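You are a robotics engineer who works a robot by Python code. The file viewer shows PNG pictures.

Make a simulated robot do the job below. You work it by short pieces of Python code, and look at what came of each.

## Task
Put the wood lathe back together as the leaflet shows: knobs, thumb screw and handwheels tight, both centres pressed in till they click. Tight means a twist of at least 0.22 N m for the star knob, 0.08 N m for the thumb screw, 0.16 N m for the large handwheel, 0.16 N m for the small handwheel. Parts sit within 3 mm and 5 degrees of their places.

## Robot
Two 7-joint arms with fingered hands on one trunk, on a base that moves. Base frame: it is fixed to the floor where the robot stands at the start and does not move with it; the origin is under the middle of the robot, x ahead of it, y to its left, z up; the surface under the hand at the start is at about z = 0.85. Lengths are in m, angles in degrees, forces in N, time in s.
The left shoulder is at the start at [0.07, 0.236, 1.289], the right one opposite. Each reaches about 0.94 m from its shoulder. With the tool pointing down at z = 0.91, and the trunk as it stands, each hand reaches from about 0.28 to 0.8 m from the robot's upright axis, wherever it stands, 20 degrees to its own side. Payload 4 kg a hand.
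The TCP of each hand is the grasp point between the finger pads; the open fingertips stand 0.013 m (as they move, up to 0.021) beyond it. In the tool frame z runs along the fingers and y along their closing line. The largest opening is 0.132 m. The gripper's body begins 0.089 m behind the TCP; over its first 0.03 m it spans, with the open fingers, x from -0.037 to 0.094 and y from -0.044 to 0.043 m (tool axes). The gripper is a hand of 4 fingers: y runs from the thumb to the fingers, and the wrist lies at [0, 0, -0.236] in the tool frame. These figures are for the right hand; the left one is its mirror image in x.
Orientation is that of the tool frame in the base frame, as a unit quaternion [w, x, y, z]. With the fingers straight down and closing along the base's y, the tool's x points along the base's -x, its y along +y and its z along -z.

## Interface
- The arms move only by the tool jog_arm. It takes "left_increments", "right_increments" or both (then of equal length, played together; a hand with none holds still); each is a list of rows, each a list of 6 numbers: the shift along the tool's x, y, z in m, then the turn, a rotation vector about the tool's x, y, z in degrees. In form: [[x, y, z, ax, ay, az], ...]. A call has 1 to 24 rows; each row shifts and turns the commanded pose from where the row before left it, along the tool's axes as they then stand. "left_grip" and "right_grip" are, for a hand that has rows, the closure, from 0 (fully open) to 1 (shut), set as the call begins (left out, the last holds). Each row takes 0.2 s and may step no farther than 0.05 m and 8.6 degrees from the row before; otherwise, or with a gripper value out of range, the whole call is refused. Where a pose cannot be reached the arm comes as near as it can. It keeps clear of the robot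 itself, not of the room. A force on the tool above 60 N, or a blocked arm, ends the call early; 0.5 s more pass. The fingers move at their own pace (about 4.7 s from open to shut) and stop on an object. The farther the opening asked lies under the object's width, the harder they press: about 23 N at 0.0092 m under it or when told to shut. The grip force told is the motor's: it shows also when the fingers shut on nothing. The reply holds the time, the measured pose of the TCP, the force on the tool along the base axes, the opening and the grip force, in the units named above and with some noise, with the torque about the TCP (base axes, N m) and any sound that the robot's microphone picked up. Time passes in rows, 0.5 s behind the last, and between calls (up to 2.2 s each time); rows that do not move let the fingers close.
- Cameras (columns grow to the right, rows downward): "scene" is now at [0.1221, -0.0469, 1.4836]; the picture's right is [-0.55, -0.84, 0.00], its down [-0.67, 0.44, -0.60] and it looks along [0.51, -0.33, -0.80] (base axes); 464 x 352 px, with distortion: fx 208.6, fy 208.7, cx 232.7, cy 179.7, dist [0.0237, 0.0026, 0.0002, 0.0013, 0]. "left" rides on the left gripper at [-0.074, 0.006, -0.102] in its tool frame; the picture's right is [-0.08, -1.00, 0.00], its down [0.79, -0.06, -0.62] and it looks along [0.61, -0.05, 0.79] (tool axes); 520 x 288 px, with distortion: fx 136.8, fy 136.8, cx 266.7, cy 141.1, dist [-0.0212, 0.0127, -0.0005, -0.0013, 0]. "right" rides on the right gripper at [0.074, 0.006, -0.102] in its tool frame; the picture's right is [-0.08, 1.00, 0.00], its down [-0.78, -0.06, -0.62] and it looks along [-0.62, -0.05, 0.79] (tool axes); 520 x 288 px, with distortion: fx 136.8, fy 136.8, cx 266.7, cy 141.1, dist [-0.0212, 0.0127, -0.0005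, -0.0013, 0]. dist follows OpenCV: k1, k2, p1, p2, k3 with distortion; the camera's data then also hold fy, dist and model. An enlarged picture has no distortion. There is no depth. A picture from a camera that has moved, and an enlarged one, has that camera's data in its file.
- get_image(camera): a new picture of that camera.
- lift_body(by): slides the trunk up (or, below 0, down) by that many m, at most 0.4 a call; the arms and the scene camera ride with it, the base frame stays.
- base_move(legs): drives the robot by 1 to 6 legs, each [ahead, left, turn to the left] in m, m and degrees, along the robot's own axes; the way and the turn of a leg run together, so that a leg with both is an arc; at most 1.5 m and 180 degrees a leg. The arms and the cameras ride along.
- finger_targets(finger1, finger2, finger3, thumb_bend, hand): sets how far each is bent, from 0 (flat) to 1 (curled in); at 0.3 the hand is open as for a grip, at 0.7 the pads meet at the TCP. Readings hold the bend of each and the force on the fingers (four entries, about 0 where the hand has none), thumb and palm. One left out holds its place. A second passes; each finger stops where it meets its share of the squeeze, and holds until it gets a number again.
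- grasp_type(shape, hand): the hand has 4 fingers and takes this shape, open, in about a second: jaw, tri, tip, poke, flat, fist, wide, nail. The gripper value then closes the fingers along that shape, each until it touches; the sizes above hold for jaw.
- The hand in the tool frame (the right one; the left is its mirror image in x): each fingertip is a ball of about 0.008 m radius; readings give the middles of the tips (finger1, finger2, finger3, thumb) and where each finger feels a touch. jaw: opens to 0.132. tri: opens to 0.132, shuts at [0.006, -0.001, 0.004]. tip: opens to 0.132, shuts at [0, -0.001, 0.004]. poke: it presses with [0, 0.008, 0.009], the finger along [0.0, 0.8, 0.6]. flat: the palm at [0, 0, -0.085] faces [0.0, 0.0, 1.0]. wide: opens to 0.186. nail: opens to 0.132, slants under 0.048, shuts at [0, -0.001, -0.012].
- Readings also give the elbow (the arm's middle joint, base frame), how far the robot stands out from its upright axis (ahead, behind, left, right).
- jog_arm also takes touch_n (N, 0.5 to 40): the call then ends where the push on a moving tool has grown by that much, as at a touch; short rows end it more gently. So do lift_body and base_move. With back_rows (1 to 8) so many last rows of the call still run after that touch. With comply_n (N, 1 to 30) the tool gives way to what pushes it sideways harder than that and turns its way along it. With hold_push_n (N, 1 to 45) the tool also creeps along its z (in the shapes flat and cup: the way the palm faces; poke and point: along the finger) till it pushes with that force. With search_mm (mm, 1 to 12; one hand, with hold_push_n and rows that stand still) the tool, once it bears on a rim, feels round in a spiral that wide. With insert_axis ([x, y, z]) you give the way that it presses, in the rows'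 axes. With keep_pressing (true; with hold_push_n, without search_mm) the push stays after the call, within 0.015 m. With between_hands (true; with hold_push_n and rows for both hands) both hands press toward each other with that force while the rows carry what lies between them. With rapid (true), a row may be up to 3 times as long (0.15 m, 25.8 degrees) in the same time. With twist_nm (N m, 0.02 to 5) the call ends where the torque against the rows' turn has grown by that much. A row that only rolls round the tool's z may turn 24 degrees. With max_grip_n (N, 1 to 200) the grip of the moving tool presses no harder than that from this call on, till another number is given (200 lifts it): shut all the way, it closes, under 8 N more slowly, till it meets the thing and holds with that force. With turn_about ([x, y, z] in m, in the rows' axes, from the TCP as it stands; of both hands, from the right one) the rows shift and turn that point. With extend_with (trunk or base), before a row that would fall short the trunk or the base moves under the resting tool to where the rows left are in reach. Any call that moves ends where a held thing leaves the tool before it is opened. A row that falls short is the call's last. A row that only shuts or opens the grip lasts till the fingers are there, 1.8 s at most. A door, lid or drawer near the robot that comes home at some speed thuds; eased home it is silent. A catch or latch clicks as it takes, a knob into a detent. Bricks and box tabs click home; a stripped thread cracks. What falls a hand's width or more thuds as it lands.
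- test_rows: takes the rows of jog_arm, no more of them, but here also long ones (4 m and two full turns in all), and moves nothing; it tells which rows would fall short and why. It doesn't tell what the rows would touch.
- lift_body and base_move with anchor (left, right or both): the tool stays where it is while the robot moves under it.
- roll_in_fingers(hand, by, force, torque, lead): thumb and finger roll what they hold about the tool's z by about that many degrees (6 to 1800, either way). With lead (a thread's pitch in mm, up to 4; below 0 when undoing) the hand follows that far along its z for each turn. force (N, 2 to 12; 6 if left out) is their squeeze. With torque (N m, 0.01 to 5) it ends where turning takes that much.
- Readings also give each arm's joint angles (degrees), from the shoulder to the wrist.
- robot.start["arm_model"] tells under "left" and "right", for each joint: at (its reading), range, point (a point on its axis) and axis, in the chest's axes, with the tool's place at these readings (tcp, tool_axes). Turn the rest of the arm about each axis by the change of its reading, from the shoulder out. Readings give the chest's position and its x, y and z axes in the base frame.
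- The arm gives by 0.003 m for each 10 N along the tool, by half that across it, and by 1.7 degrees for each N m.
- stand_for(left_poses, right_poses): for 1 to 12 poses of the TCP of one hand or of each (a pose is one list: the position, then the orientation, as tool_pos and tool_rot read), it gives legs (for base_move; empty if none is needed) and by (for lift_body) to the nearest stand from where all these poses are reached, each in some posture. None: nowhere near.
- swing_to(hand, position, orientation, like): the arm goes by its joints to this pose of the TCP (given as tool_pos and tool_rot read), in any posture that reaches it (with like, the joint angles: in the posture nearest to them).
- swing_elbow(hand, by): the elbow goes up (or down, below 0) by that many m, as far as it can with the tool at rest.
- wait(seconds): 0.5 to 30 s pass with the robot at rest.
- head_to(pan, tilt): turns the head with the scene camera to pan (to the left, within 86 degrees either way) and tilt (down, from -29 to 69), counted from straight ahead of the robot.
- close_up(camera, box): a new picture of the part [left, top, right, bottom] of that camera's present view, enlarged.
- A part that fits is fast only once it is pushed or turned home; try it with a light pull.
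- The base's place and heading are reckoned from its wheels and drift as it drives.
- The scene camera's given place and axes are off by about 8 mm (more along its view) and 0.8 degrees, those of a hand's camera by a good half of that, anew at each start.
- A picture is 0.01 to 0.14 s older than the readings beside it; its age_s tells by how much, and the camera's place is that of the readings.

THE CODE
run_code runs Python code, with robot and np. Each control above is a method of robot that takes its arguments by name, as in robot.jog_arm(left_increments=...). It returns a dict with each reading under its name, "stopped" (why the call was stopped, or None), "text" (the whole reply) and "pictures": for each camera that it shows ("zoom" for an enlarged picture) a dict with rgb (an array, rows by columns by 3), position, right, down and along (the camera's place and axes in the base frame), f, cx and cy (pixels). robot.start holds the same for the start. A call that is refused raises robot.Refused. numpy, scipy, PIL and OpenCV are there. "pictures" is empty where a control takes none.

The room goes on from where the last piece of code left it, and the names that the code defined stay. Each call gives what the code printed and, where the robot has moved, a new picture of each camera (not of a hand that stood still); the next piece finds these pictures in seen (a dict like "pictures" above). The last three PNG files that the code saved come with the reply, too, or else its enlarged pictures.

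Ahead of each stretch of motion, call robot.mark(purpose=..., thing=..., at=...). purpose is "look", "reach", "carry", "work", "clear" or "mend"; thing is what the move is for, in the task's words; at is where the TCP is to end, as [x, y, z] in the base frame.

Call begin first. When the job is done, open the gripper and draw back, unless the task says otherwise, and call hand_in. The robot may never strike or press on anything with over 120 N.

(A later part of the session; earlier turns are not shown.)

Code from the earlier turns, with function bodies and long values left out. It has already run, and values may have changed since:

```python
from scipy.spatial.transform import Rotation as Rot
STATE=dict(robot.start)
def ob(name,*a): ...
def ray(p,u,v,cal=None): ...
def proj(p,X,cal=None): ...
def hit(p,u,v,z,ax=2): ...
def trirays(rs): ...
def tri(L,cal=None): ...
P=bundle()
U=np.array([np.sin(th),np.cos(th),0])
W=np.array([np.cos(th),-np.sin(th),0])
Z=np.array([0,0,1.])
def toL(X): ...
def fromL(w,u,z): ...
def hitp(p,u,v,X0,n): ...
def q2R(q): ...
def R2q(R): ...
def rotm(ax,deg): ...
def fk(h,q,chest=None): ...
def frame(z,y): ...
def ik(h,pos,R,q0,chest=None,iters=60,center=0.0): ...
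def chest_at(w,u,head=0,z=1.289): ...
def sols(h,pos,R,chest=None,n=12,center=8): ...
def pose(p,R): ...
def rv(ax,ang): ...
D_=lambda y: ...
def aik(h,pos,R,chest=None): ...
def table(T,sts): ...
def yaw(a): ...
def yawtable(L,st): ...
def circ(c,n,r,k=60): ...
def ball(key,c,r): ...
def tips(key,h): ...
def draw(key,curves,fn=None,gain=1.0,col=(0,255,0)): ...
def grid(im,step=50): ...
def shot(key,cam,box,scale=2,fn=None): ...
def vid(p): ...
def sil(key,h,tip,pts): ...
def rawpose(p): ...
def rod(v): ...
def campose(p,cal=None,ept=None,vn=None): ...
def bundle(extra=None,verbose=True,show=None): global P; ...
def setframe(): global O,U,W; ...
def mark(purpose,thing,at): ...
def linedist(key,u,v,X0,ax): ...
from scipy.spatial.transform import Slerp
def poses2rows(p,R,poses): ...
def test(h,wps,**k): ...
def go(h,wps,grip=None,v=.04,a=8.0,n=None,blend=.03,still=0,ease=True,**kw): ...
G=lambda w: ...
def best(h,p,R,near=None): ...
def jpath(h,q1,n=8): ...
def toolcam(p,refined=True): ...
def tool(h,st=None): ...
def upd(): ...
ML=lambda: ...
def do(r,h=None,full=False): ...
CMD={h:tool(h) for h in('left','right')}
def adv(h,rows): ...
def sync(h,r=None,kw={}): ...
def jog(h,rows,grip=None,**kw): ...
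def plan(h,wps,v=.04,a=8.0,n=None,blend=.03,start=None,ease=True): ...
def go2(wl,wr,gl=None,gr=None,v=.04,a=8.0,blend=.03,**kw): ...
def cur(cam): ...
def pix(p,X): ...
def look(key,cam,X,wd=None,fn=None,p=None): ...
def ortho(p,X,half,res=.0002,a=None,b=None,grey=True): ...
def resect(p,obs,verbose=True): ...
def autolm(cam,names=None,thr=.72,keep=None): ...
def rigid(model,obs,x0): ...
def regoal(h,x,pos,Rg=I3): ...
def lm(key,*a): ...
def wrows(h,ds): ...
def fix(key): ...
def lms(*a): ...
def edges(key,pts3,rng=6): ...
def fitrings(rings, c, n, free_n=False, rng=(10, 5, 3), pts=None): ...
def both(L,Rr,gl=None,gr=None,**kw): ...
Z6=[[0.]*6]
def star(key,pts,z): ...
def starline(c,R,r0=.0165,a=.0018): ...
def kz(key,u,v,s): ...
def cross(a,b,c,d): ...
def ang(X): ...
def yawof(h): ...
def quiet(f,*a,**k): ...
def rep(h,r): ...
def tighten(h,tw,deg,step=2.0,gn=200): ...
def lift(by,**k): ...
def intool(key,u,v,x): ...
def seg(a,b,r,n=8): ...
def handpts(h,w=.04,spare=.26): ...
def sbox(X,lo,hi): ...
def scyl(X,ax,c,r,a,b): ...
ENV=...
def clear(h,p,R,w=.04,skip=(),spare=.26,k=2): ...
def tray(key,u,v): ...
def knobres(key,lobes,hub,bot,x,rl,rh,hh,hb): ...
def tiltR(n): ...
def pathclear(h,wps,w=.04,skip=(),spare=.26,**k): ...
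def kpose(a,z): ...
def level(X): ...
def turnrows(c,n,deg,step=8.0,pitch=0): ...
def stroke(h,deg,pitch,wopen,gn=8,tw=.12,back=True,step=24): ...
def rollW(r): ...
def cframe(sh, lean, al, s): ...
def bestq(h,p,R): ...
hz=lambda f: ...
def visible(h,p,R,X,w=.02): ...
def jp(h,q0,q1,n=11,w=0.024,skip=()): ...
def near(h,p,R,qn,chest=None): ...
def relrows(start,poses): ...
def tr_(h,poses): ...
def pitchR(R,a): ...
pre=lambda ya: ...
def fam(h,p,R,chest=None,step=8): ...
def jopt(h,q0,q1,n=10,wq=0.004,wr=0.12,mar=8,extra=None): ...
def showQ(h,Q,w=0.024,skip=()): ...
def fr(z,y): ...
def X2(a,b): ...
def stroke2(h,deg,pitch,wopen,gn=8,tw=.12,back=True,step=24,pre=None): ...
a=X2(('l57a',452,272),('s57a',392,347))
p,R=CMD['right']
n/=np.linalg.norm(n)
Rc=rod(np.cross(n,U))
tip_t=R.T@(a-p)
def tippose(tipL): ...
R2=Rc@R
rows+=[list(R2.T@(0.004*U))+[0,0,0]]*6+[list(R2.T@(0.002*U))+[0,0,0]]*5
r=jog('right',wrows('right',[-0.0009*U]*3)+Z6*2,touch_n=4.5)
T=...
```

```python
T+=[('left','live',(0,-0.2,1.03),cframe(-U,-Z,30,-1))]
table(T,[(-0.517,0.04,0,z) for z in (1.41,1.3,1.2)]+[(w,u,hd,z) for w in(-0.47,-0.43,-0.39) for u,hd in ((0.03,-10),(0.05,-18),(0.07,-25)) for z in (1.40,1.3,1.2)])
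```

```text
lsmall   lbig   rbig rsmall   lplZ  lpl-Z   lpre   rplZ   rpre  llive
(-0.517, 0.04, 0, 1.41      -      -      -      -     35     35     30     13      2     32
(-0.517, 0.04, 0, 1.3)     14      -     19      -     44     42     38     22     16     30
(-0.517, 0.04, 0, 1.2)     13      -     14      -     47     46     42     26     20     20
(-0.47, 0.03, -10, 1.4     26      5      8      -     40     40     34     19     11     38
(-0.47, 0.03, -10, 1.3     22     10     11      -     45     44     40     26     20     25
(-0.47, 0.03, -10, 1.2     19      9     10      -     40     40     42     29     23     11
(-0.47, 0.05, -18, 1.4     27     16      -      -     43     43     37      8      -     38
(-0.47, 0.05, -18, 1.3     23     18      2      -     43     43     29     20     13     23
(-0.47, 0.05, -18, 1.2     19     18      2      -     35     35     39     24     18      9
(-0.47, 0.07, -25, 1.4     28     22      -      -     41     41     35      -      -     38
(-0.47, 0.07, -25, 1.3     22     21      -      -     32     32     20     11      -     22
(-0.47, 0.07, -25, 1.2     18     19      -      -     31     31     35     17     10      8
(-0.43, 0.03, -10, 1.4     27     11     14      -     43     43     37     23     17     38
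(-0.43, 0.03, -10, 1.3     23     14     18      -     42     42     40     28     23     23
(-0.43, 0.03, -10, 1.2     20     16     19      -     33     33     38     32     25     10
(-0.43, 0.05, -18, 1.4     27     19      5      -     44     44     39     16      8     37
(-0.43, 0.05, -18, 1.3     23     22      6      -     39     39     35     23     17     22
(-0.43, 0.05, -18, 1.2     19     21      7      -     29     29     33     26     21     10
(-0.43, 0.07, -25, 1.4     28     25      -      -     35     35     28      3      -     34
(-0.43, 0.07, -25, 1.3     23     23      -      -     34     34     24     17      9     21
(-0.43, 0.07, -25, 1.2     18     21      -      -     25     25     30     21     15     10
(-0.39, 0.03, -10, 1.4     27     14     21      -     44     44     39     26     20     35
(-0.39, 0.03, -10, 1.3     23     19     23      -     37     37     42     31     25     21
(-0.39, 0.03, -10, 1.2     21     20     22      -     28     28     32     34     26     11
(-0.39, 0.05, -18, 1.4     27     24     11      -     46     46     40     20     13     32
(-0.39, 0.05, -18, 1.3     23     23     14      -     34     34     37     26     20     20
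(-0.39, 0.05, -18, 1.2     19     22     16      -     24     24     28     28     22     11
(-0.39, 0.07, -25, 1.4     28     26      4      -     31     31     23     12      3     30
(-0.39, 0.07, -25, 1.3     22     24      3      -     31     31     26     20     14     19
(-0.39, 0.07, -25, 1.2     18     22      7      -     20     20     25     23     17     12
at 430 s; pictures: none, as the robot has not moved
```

```python
LC=fromL(-0.15,-0.0648,0.8965)
def pinchpose(c,R): return (c-0.0045*R[:,2]+0.0007*R[:,1],R)
for f in [-30,-60,-90]:
    R=cframe(-Z,hz(f),30,-1); print(f,clear('left',*pinchpose(LC,R),0.029,skip=('live',),k=3)); fam('left',*pinchpose(LC,R),step=25)
for ph in [0,30,60]:
    R=cframe(-U,-Z*np.cos(np.radians(ph))+W*np.sin(np.radians(ph)),30,-1); pp=pinchpose(fromL(0,-0.2152+0.0125,1.025),R)
    print('ins',ph,clear('left',*pp,0.029,skip=('live',),k=4),clear('left',pp[0]+0.04*U,R,0.029,skip=('live',),k=2)); fam('left',*pp,step=25)
```

```text
-30 [(2, 'rack'), (27, 'table'), (40, 'tscrew')]
   0 [  92.  -23. -140.  108.  -43.  -42.   95.]
   25 [  64.    3. -112.  106.  -59.  -59.   62.]
   34 [ 39.  14. -87. 107. -50. -73.  23.]
   35 [ 27.  17. -81. 109. -24. -77. -11.]
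   34 [ 21.  17. -80. 110.   2. -78. -38.]
   35 [ 15.  14. -79. 109.  28. -77. -66.]
   29 [   3.    6.  -72.  106.   54.  -72. -103.]
   5 [ -22.  -17.  -46.  106.   56.  -54. -145.]
-60 [(3, 'rack'), (19, 'tscrew'), (26, 'banjo')]
   0 [  95.  -11. -147.  111.  -11.  -36.   43.]
   26 [  73.   12. -121.  110.  -30.  -41.   17.]
   35 [ 48.  21. -93. 109. -42. -49.  -5.]
   35 [ 25.  20. -67. 108. -48. -58. -26.]
   31 [ -1.   8. -42. 109. -41. -69. -64.]
   20 [ -14.   -3.  -34.  110.  -15.  -73. -104.]
   11 [ -20.  -11.  -33.  111.   11.  -73. -137.]
-90 [(4, 'rack'), (8, 'tscrew'), (14, 'banjo')]
   0 [  94.   -3. -147.  105.   -3.  -13.    5.]
   25 [  76.   14. -122.  104.  -27.  -17.  -13.]
   38 [ 56.  21. -95. 103. -46. -25. -27.]
   22 [ 36.  20. -69. 100. -62. -35. -40.]
   7 [ 18.  10. -44.  98. -77. -49. -53.]
ins 0 [(8, 'quill'), (12, 'barrel'), (12, 'column'), (42, 'knob2')] [(36, 'rest'), (39, 'knob2')]
   0 [  93.   -5. -147.   77.   27.    8. -169.]
   2 [  81.    6. -121.   79.    2.   12.  170.]
   22 [ 66.  11. -95.  78. -22.   9. 149.]
   31 [ 51.   9. -69.  75. -43.   1. 131.]
   22 [ 38.  -0. -43.  70. -60. -14. 114.]
   8 [ 29. -14. -16.  66. -73. -37.  96.]
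ins 30 [(5, 'column'), (7, 'quill'), (12, 'barrel'), (23, 'rest')] [(12, 'rest'), (27, 'knob2')]
   1 [  92.   -4. -146.   87.   28.  -15.  158.]
   27 [  76.   10. -119.   89.    8.  -10.  137.]
   38 [ 59.  15. -94.  89. -10. -10. 118.]
   35 [ 41.  13. -68.  87. -27. -15.  99.]
   24 [ 24.   2. -42.  85. -43. -25.  80.]
   5 [ 12. -17. -15.  83. -56. -42.  56.]
ins 60 [(-1, 'rest'), (3, 'column'), (7, 'quill'), (12, 'barrel')] [(-11, 'rest'), (18, 'knob2')]
   1 [  82.   -3. -146.   87.   42.  -28.  118.]
   26 [  66.   10. -120.   89.   27.  -18.   97.]
   38 [ 49.  16. -95.  90.  11. -14.  79.]
   36 [ 30.  13. -69.  90.  -6. -13.  60.]
   24 [ 13.   2. -43.  89. -24. -17.  39.]
   4 [  1. -18. -16.  87. -42. -28.  15.]
at 430 s; pictures: none, as the robot has not moved
```

```python
Rp=cframe(-Z,hz(-50),30,-1); Pp=pinchpose(LC,Rp)[0]
Rq=cframe(-U,-Z,30,-1); Pq=pinchpose(fromL(0,-0.2152+0.0125,1.025),Rq)[0]
print(np.degrees(Rot.from_matrix(CMD['left'][1].T@Rp).magnitude()),np.degrees(Rot.from_matrix(Rq.T@Rp).magnitude()))
qp,_=near('left',Pp+0.05*Z,Rp,[48,21,-93,109,-42,-55,5]); qq,_=near('left',Pq+0.05*U,Rq,[58,10,-82,76,-33,5,140])
Q=jopt('left',STATE['left_joint angles'],qp,n=5); showQ('left',Q,0.043)
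Q=jopt('left',qp,qq,n=5); showQ('left',Q,0.029)
tail=[(Pp+0.05*Z,Rp),(Pp,Rp),(Pp+0.06*Z,Rp)]
print(tr_('left',tail)[:200])
```

```text
159.62479440457022 152.00910928221717
[-27  -2 -56  91  55  26  81] [-0.145  0.002  0.975] z [ 1. -0. -0.] y [0.  1.  0.1] wr [-0.38  0.    0.98] el [-0.58  0.24  1.1 ] [(37, 'tscrew')]
[-18  17 -62  98  41  19  63] [-0.142 -0.013  0.971] z [ 0.92 -0.39  0.04] y [0.32 0.8  0.5 ] wr [-0.36  0.08  0.96] el [-0.53  0.35  1.08] [(22, 'tscrew')]
[ -6  32 -67 106  25   8  47] [-0.14  -0.027  0.966] z [ 0.71 -0.7  -0.06] y [0.44 0.37 0.82] wr [-0.31  0.14  0.98] el [-0.46  0.43  1.1 ] [(11, 'rest')]
[ 10  40 -72 112   6  -7  35] [-0.141 -0.039  0.962] z [ 0.46 -0.84 -0.29] y [ 0.31 -0.15  0.94] wr [-0.25  0.16  1.03] el [-0.38  0.48  1.13] [(14, 'live')]
[ 27  39 -77 116 -15 -24  27] [-0.143 -0.05   0.958] z [ 0.27 -0.79 -0.55] y [-0.03 -0.58  0.81] wr [-0.21  0.14  1.09] el [-0.3   0.47  1.16] [(18, 'live')]
[ 43  30 -83 117 -38 -41  24] [-0.146 -0.058  0.955] z [ 0.22 -0.6  -0.77] y [-0.44 -0.76  0.47] wr [-0.2   0.08  1.14] el [-0.23  0.43  1.18] [(22, 'live')]
[ 54  16 -92 115 -60 -56  25] [-0.15  -0.064  0.952] z [ 0.32 -0.38 -0.86] y [-0.77 -0.64 -0.  ] wr [-0.23  0.03  1.16] el [-0.17  0.34  1.21] [(19, 'tscrew')]
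[ 54  16 -92 115 -60 -56  25] [-0.15  -0.064  0.952] z [ 0.32 -0.38 -0.86] y [-0.77 -0.64 -0.  ] wr [-0.23  0.03  1.16] el [-0.17  0.34  1.21] [(20, 'live')]
[ 57  17 -88 110 -58 -42  44] [-0.126 -0.079  0.963] z [ 0.21 -0.44 -0.87] y [-0.5  -0.82  0.29] wr [-0.18  0.03  1.17] el [-0.16  0.35  1.23] [(6, 'tscrew')]
[ 59  18 -86 104 -55 -30  62] [-0.101 -0.093  0.976] z [ 0.11 -0.51 -0.85] y [-0.12 -0.86  0.5 ] wr [-0.13  0.03  1.18] el [-0.15  0.35  1.24] [(8, 'tscrew')]
[ 60  19 -84  99 -51 -18  81] [-0.076 -0.108  0.989] z [ 0.04 -0.6  -0.8 ] y [ 0.3  -0.76  0.58] wr [-0.08  0.03  1.18] el [-0.15  0.36  1.25] [(6, 'rest')]
[ 60  19 -83  93 -46  -8 100] [-0.051 -0.122  1.002] z [-0.01 -0.7  -0.72] y [ 0.66 -0.54  0.52] wr [-0.05  0.04  1.17] el [-0.15  0.36  1.25] [(-4, 'rest')]
[ 59  19 -82  87 -41   0 119] [-0.025 -0.136  1.016] z [-0.02 -0.79 -0.61] y [ 0.91 -0.27  0.31] wr [-0.02  0.05  1.16] el [-0.15  0.36  1.24] [(13, 'rest')]
[ 58  18 -81  83 -34   7 139] [ 0.002 -0.15   1.029] z [ 0.   -0.87 -0.5 ] y [ 1. -0.  0.] wr [0.   0.06 1.15] el [-0.15  0.36  1.23] [(37, 'rest')]
left hand would fall short: row 1, 2, 3 (row 1: the arm would meet the robot's body; short by 0.06 m and 137.0 degrees; another posture of the arm reaches the last pose; with extend_with the robot loo
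at 430 s; pictures: scene
```

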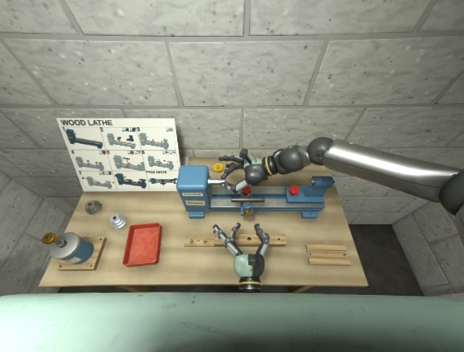

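```python
wl=[(fromL(-0.175,-0.05,1.0),fr([.5,-.8,-.3],[.3,-.1,.95])),(Pp+0.06*Z-0.01*hz(-50),Rp),(Pp+0.03*Z,Rp)]
pr,Rr=CMD['right']; RS=frame(U-0.15*Z,Z)
wr=[(pr-0.03*U+0.03*Z,Rr),(fromL(-0.06,-0.14,1.11),Slerp([0,1],Rot.from_matrix([Rr,RS]))(0.45).as_matrix()),(fromL(-0.15,-0.29,1.06),RS)]
pathclear('left',wl,0.043); pathclear('right',wr,0.04); pathclear('right',wr,0.06)
LL,oL=plan('left',wl,a=10.5,n=24); RR,oR=plan('right',wr,n=15); RR=Z6*4+RR; oR=[(pr,Rr)]*4+oR+[oR[-1]]*5; RR+=Z6*5
print(np.linalg.norm(np.array(LL)[:,3:],axis=1).max(),np.linalg.norm(np.array(RR)[:,3:],axis=1).max())
def handdist(oL,oR,wl_=0.04,wr_=0.05):
    XL,rl=handpts('left',wl_); XR,rr=handpts('right',wr_); out=[]
    for (p,R),(q,S) in zip(oL,oR): out.append((np.linalg.norm((p+XL@R.T)[:,None]-(q+XR@S.T)[None],axis=2)-rl[:,None]-rr[None]).min())
    return (np.array(out)*1000).round().astype(int)
print(handdist(oL,oR))
fl=lambda rows:[[float(x) for x in r] for r in rows]
print(robot.test_rows(left_increments=fl(LL),right_increments=fl(RR))['text'][:300])
```

```text
least clearance (17, 'live') row 28 of 28
least clearance (15, 'spur') row 1 of 14
least clearance (22, 'rest') row 1 of 14
9.15427151903713 7.172057802102186
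[ 79  69  62  59  61  61  57  53  56  64  75  84  92 100 110 118 127 139 147 147 150 156 161 162]
every row is in reach
left fingertips at the last pose, as now bent (base frame): [[0.28, -0.398, 0.928], [0.356, -0.38, 0.925], [0.305, -0.431, 0.949], [0.405, -0.345, 0.927]]
right fingertips at the last pose, as now bent (base frame): [[0.339, -0.571, 1.139], [0.361, -0.583, 1.074], [0.384, -0.57
at 430 s; pictures: scene
```

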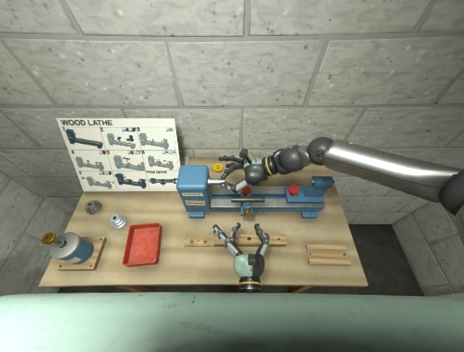

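```python
mark('reach','live centre',Pp)
r=both(LL,RR,gr=G(0.058),rapid=True)
look('l60a','left',fromL(-0.15,-0.0648,0.905),88)
shot('l60','left',[0,0,520,288])
look('s60a','scene',fromL(-0.15,-0.0648,0.905),40)
print([(k,proj('l60',P[k]).round(1)) for k in ['livetip','rackRF','rackRB','footR','bedFR']],proj('l60a',P['livetip']))
```

```text
t 434.7 stopped: None ["left joints allow a turn about the tool's z of: [240.0, -310.0]", "right joints allow a turn about the tool's z of: [180.0, -220.0]"]
  left L [-0.1517 -0.0616  0.9298] z [ 0.319 -0.372 -0.871] y [-0.768 -0.641 -0.008] F [-0.4 -0.6  0. ] M [-0.04 -0.02  0.04] w 0.0438 g 0.1 [0.1, 0.1, 0.1, 0.0, 0.0, 0.0] q [ 47  18 -89 113 -56 -59  15]
  right L [-0.1508 -0.2904  1.0619] z [ 0.001  0.989 -0.151] y [-0.001  0.151  0.989] F [0.1 0.1 0.6] M [-0.05  0.02  0.  ] w 0.0579 g 0.0 [0.1, 0.0, 0.1, 0.1, 0.1, 0.0] q [ 54  83 -98  90 -23  76  24]
[('livetip', array([518.7, 258.3])), ('rackRF', array([433.9, 235.3])), ('rackRB', array([475.5, 252.8])), ('footR', array([481.4, 298.9])), ('bedFR', array([464.6, 341.8]))] [514.0143 469.102 ]
at 435 s; pictures: scene, right, left, l60a.png, l60.png, s60a.png
```

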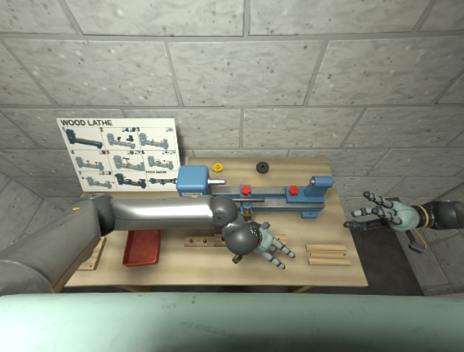

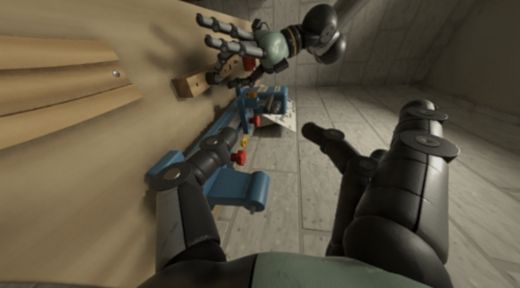

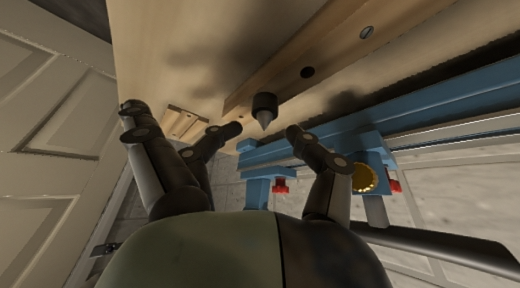

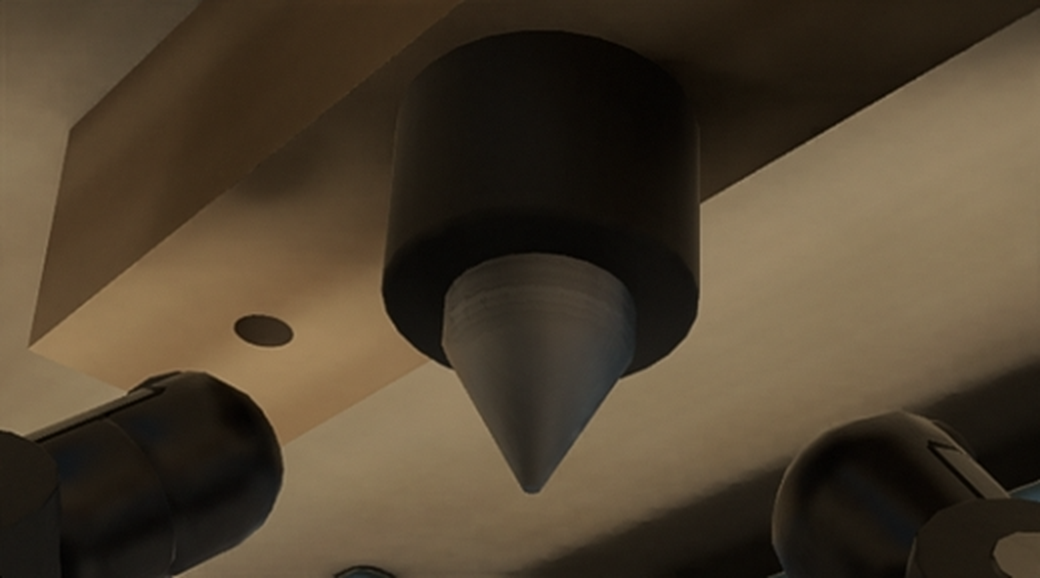

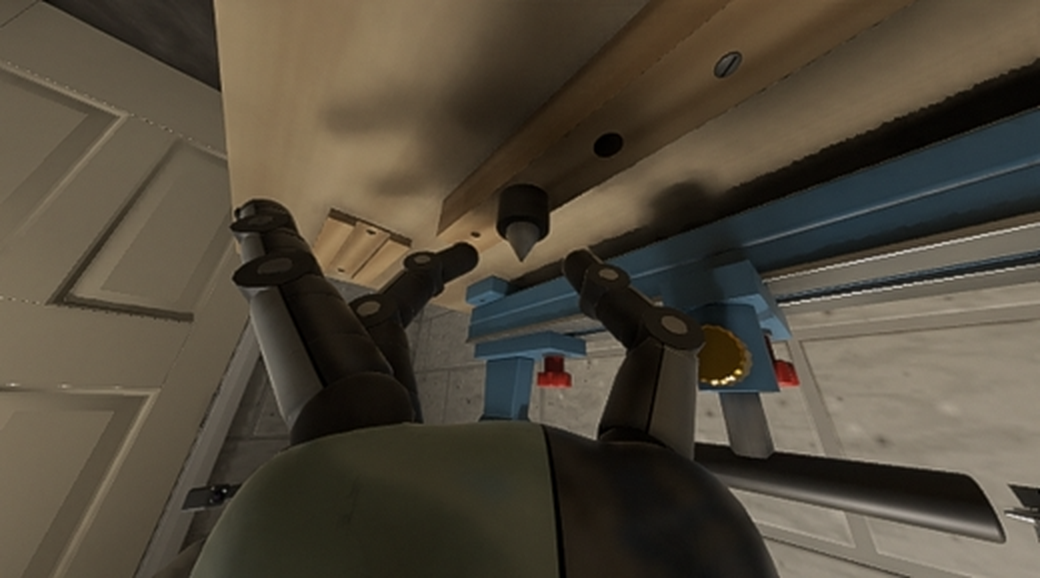

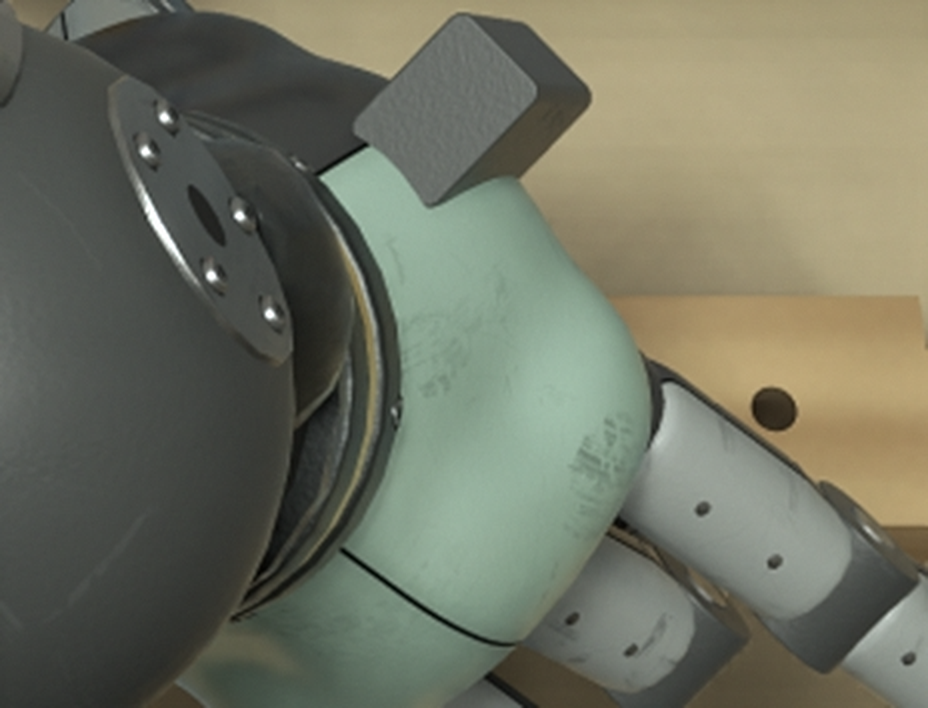

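```python
lms('livetip','l60a',531,489,'rackRF','l60a',29,347,'rs1','l60',728,65,'footR','l60',484,300)
fix('l60a')
Pp=pinchpose(fromL(-0.1499,-0.0647,0.8968)+0.0005*hz(-50),Rp)[0]
r=go('left',[(Pp+0.016*Z,Rp),(Pp,Rp)],grip=G(0.037),n=5,blend=0.01,touch_n=3); rep('left',r)
look('l61a','left',fromL(-0.15,-0.0648,0.9),88)
look('r61a','right',fromL(-0.15,-0.0648,0.9),88)
print([(k,proj('l61a',P[k]).round(1),proj('r61a',P[k]).round(1)) for k in ['livetip','rackRF','rackRB']])
```

```text
left resect [-0.5 -1.7 -0.7] [-0.03 -0.37 -0.06] res [0.  0.4 0.3 0.4]
left fixed at [-0.1537 -0.0617  0.9285]
t 436.4 stopped: None ["left joints allow a turn about the tool's z of: [230.0, -260.0]"]
  left L [-0.151  -0.0641  0.9001] z [ 0.32  -0.377 -0.869] y [-0.762 -0.648 -0.   ] F [ 0.5  0.1 -0.4] M [ 0.04  0.02 -0.05] w 0.0396 g 0.0 [0.0, 0.0, 0.0, 0.1, 0.0, 0.0] q [ 47  19 -94 110 -43 -58   6]
436.4 L [-0.151  -0.0641  0.9001] Ftool [-0.  -0.5  0.4] Mz 0.047 w 0.0396 [0.0, 0.0, 0.0, 0.1, 0.0, 0.0] q7 6.4  []
[('livetip', array([508.5, 553.7]), array([635.8, 287.5])), ('rackRF', array([-31.6, 305.7]), array([196.3, 295.5])), ('rackRB', array([234.9, 396. ]), array([282.9, 514.3]))]
at 436 s; pictures: scene, left, l61a.png, r61a.png
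```

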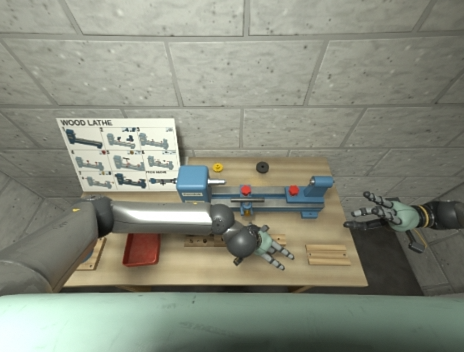

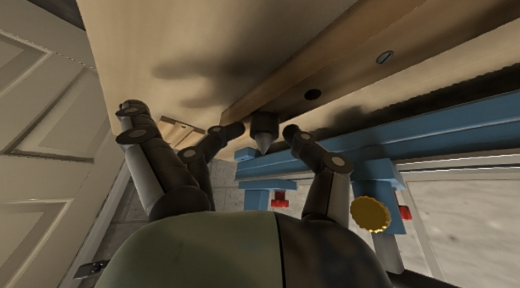

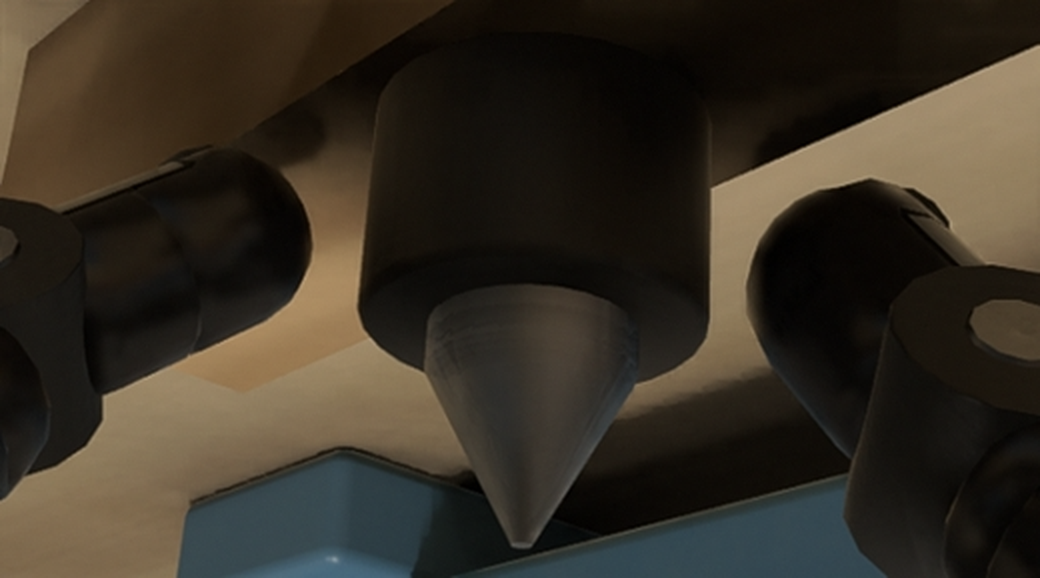

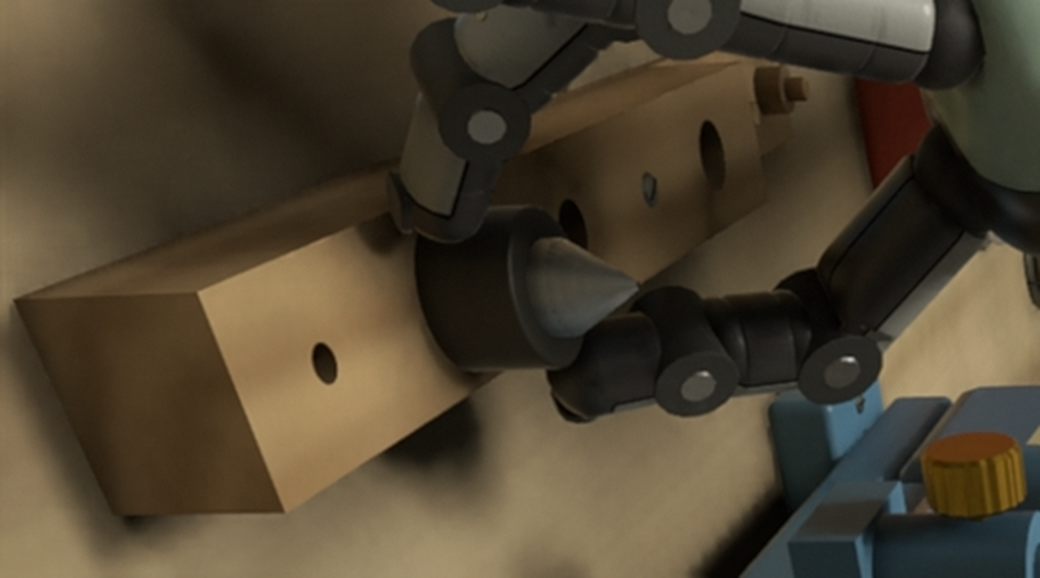

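```python
lm('l61a','livetip',521,545,'rackRB',244,393); lm('r61a','livetip',638,287,'rackRF',199,292,'rackRB',285,512,'rs1',650,189)
pt,Rt=toolcam('l61a'); print(toL(pt),toL(Pp),Rt.T@(fromL(-0.1499,-0.0647,0.8965)-pt))
B=[pt+Rt@np.array(STATE['left_fingertips'][i]) for i in(1,3)]
draw('r61a',[ball('r61a',b,.008) for b in B],gain=2.2)
```

```text
left resect [-0.8  0.5 -0.2] [ 0.   -0.07  0.02] res [0.2 0.1]
right resect [-0.1 -0.   0.1] [-0.05 -0.04 -0.08] res [0.3 0.1 0.1 0.2]
[-0.1516 -0.0648  0.9007] [-0.1516 -0.0638  0.9007] [-0.0012 -0.0014  0.0042]
at 436 s; pictures: r61a.png
```

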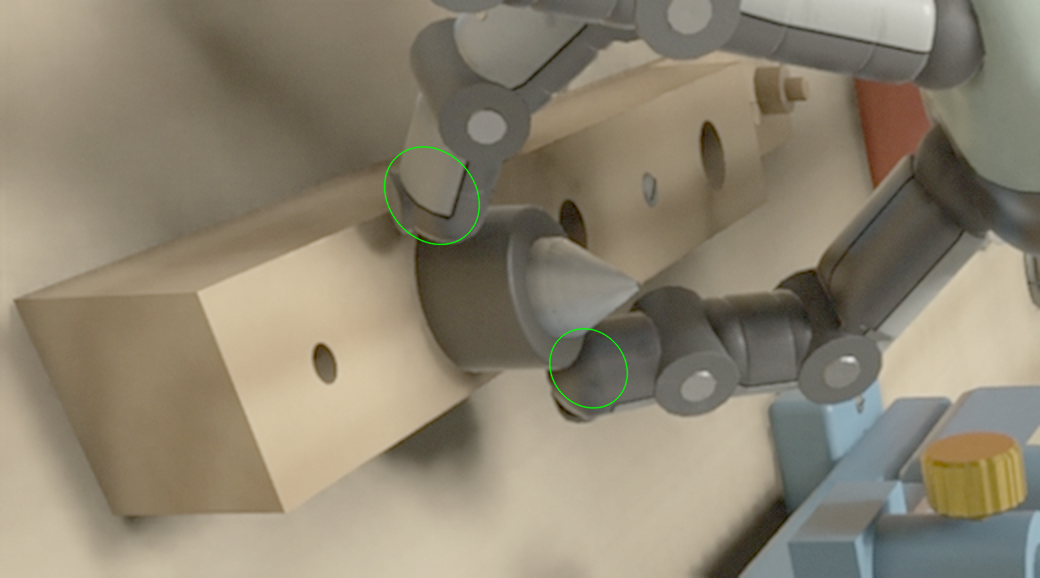

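```python
fix('l61a'); CMD['left']=(CMD['left'][0],Rp)
r=jog('left',wrows('left',[0.001*U])+Z6*4,grip=1,max_grip_n=16); rep('left',r)
look('l62a','left',fromL(-0.15,-0.0648,0.9),88)
if 0.02<STATE['left_width']<0.03 and np.linalg.norm(STATE['left_wrist_force'])<6:
    mark('carry','live centre',Pq)
    r=go('left',[(CMD['left'][0]+0.05*Z,Rp)],n=6); rep('left',r)
    look('l62b','left',CMD['left'][0]-0.01*Z,88)
    look('r62b','right',CMD['left'][0]-0.01*Z,88)
```

```text
left fixed at [-0.1516 -0.0648  0.9007]
t 437.9 stopped: None ['left_mean force: [-0.22, -0.04, 0.1]', 'left_touch: [-, [0.0001, 0.0156, 0.0039], -, [0.0, -0.0156, 0.0035]]', 'right_mean force: [-0.07, -0.04, 0.06]', "left joints allow a turn about the tool's z of: [230.0, -260.0]"]
  left L [-0.1508 -0.0641  0.9013] z [ 0.321 -0.378 -0.868] y [-0.762 -0.648  0.   ] F [ 0.2  0.3 -0.1] M [-0.03 -0.   -0.01] w 0.0266 g 17.0 [0.0, 13.7, 0.0, 0.0, 14.0, 0.0] q [ 47  20 -94 110 -43 -58   6]
437.9 L [-0.1508 -0.0641  0.9013] Ftool [-0.2 -0.3  0. ] Mz 0.0 w 0.0266 [0.0, 13.7, 0.0, 0.0, 14.0, 0.0] q7 6.4  []
t 439.5 stopped: None ['left_touch: [-, [-0.0001, 0.0153, 0.0046], -, [0.0004, -0.015, 0.0029]]', "left joints allow a turn about the tool's z of: [240.0, -320.0]"]
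  left L [-0.1515 -0.0639  0.9511] z [ 0.321 -0.378 -0.868] y [-0.763 -0.647  0.   ] F [ 0.5 -0.7 -1.3] M [-0.02 -0.02 -0.02] w 0.0266 g 16.1 [0.1, 14.2, 0.0, 0.1, 14.1, 0.0] q [ 46  17 -84 115 -65 -59  22]
439.5 L [-0.1515 -0.0639  0.9511] Ftool [0.1 0.1 1.5] Mz 0.02 w 0.0266 [0.1, 14.2, 0.0, 0.1, 14.1, 0.0] q7 21.8  []
at 440 s; pictures: scene, left, l62a.png, l62b.png, r62b.png
```

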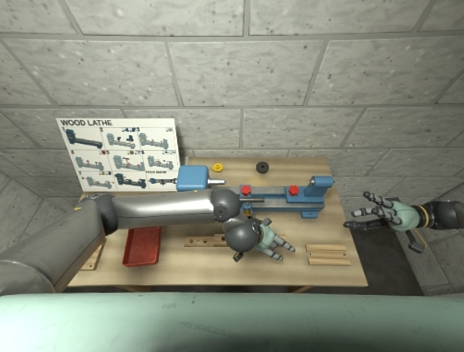

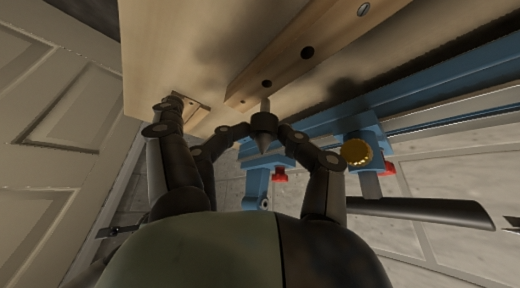

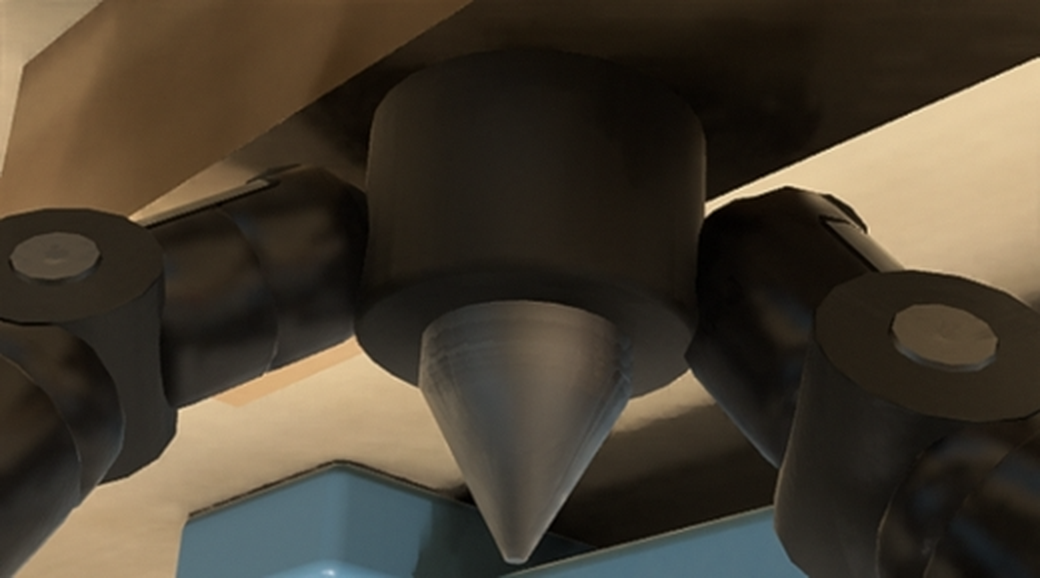

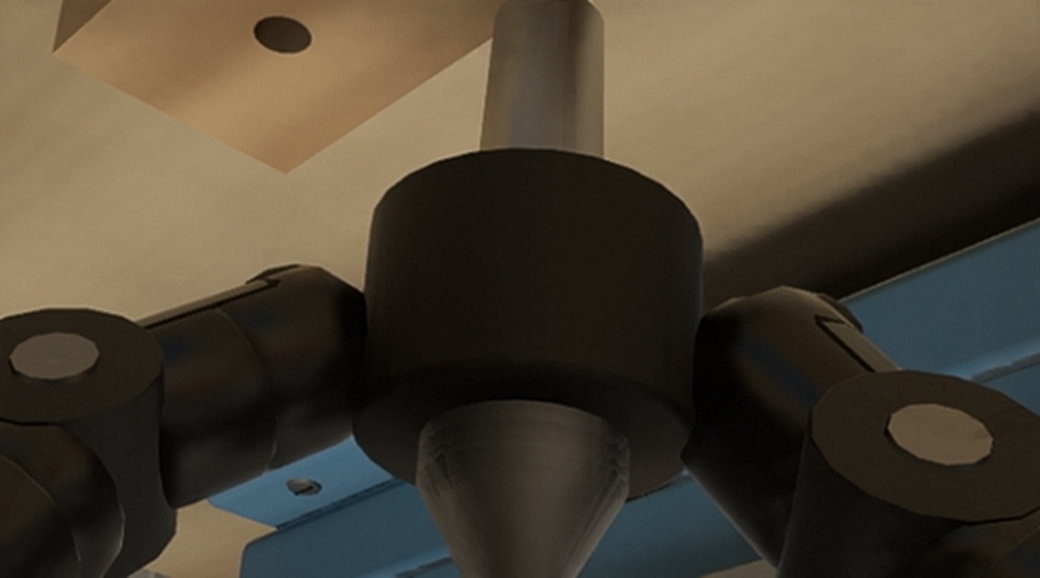

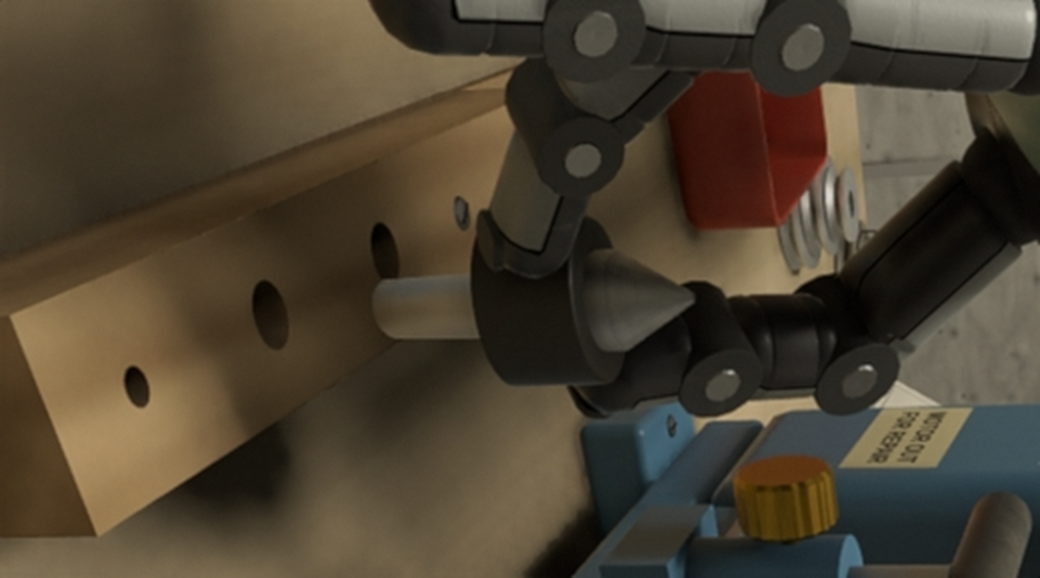

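```python
del ENV['live']
Rmid=fr([0.04,-0.6,-0.8],[0.3,-0.76,0.58])
wl=[(fromL(-0.12,-0.11,1.03),Rmid),(fromL(-0.01,-0.15,1.04),Slerp([0,1],Rot.from_matrix([Rmid,Rq]))(0.88).as_matrix()),(Pq+0.037*U,Rq)]
pathclear('left',wl,0.029); LL,oL=plan('left',wl); print(len(LL),handdist(oL,[CMD['right']]*len(oL),0.029,0.058))
print(tr_('left',wl+[(Pq,Rq)])); test('left',wl)
print([round(min(float(f(toL(p+R@np.array([-0.019,0,0.037]))[None])[0]) for f in ENV.values())*1000) for p,R in oL])
```

```text
least clearance (20, 'tscrew') row 1 of 21
21 [145 129 115 106 100  93  90  83  78  79  80  89 104 120 135 152 159 159 160 159 158]
every row is in reach
21 rows: every row is in reach
left fingertips at the last pose, as now bent (base frame): [[0.604, -0.495, 1.048], [0.543, -0.48, 1.027], [0.613, -0.47, 1.01], [0.502, -0.475, 1.027]]
[29, 37, 46, 55, 64, 74, 83, 93, 103, 104, 104, 103, 94, 83, 73, 65, 52, 39, 27, 17, 12]
at 440 s; pictures: scene
```

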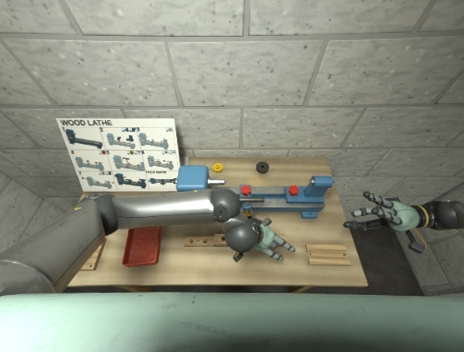

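```python
r=jog('left',LL+Z6); rep('left',r)
X=fromL(0,-0.195,1.025)
look('s63a','scene',X,30); look('l63a','left',X,88); look('r63a','right',X,88)
print([proj(k,P['quill']).round() for k in ['s63a','l63a','r63a']])
```

```text
t 444.2 stopped: None ['left_touch: [-, [-0.0001, 0.0149, 0.0033], -, [0.0002, -0.0155, 0.0027]]', "left joints allow a turn about the tool's z of: [350.0, -70.0]"]
  left L [-0.0002 -0.1601  1.0286] z [ 0.004 -0.867 -0.498] y [1.    0.003 0.004] F [ 0.1 -0.8 -1.2] M [0.02 0.02 0.03] w 0.0266 g 16.4 [0.0, 14.2, 0.0, 0.1, 14.1, 0.0] q [ 37   7 -45  78 -60 -12 118]
444.2 L [-0.0002 -0.1601  1.0286] Ftool [0.6 0.1 1.3] Mz -0.034 w 0.0266 [0.0, 14.2, 0.0, 0.1, 14.1, 0.0] q7 117.9  []
[array([654., 361.]), array([532., 126.]), array([506., 384.])]
at 444 s; pictures: scene, left, s63a.png, l63a.png, r63a.png
```

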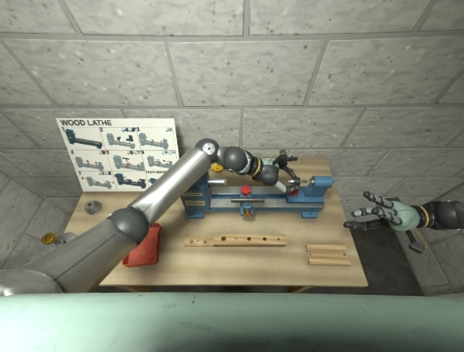

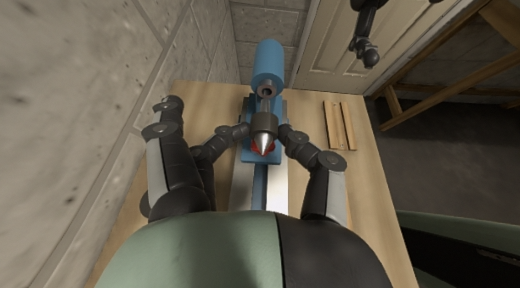

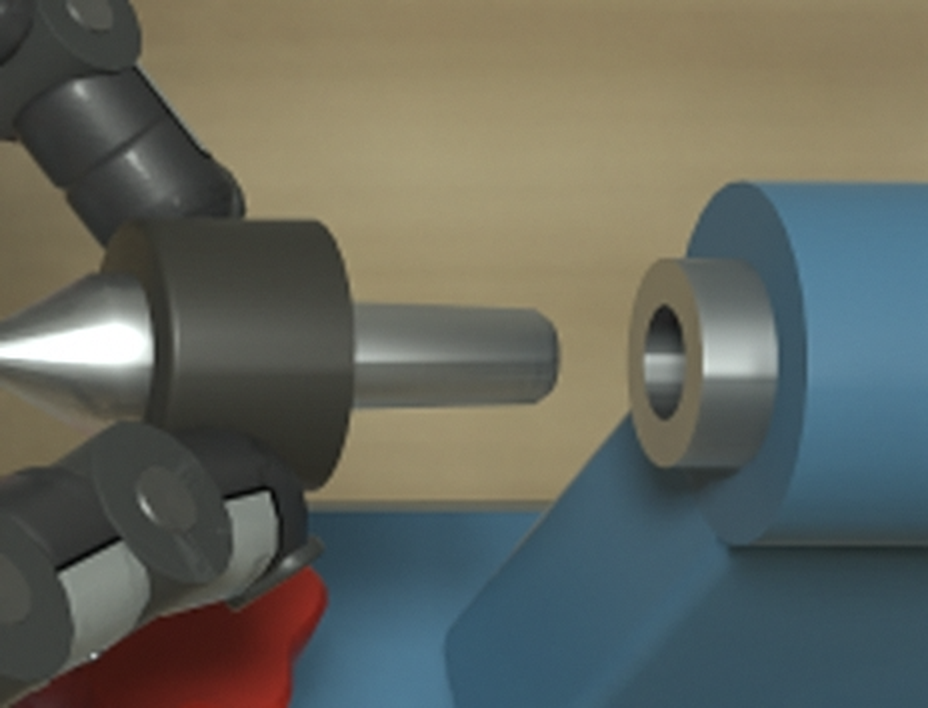

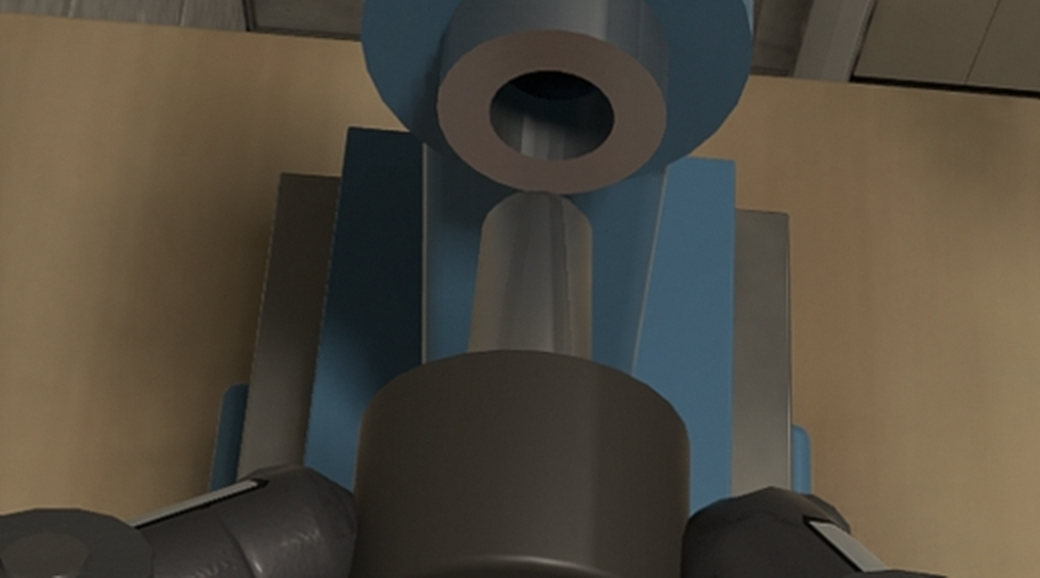

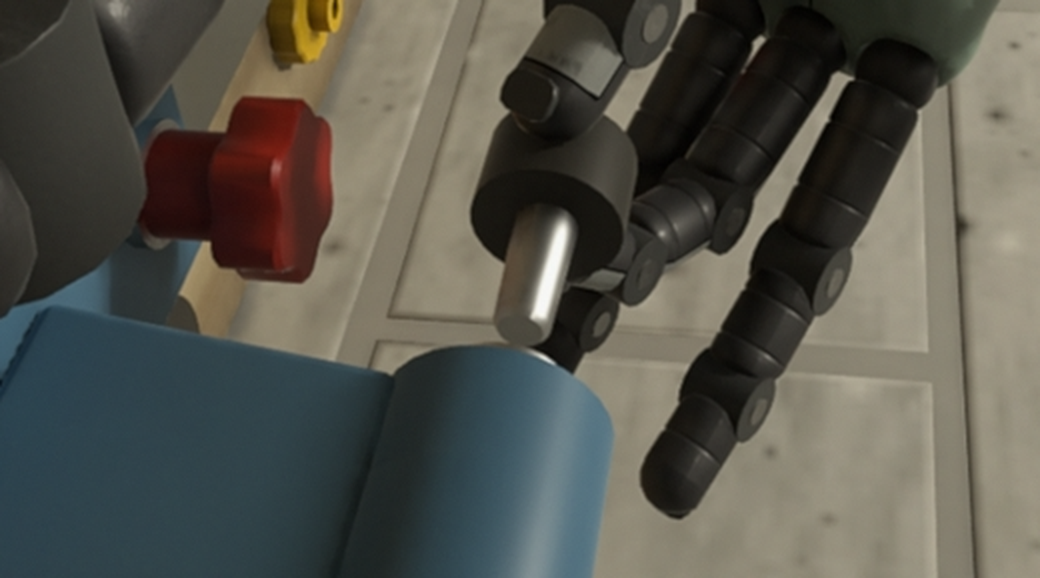

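```python
lm('s63a','quill',665,362); lm('l63a','quill',552,116,'bedFR',788,213,'bedBR',281,173)
a=X2(('l63a',538,228),('s63a',545,357))
mark('work','live centre',Pq)
ds=[-0.0005*W-0.0002*Z-0.005*U]+[-0.005*U]*5+[-0.002*U]*7
r=jog('left',wrows('left',ds),touch_n=9); rep('left',r)
print([l for l in r['text'].split('\n') if 'heard' in l])
X=fromL(0,-0.205,1.025)
look('s64a','scene',X,30); look('l64a','left',X,88)
```

```text
scene resect [-0.1 -0.   0. ] [ 0.   -0.07 -0.  ] res [0.]
left resect [-1.7  0.3  0.6] [-0.18 -0.03 -0.04] res [0.2 0.2 0.3]
[ 0.0008 -0.2021  1.0245] gap [-0.31  0.54 -0.43]
t 447.6 stopped: stopped in row 13 (left hand): the force on the tool changed by as much as was asked; the commanded pose now lies on the row's line, as far along as the tool got ['left_touch: [-, [-0.0005, 0.0148, 0.0043], -, [0.0009, -0.0159, 0.0024]]', "left joints allow a turn about the tool's z of: [360.0, -70.0]", 'heard: snap', "stopped in row 13 (left hand): the force on the tool changed by as much as was asked; the commanded pose now lies on the row's line, as far along as the tool got"]
  left L [ 0.0002 -0.1983  1.0282] z [ 0.004 -0.865 -0.502] y [1.    0.003 0.004] F [-1.4  2.7 -2.5] M [-0.02  0.02 -0.03] w 0.0267 g 15.8 [0.1, 13.9, 0.1, 0.0, 15.5, 0.0] q [ 38   2 -47  74 -58 -13 116]
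447.6 L [ 0.0002 -0.1983  1.0282] Ftool [ 3.5 -1.4 -1.1] Mz -0.001 w 0.0267 [0.1, 13.9, 0.1, 0.0, 15.5, 0.0] q7 116.5 stopped in row 13 (left hand): the force on the tool changed by as muc ['heard: snap']
['heard: snap']
at 448 s; pictures: scene, left, s64a.png, l64a.png
```

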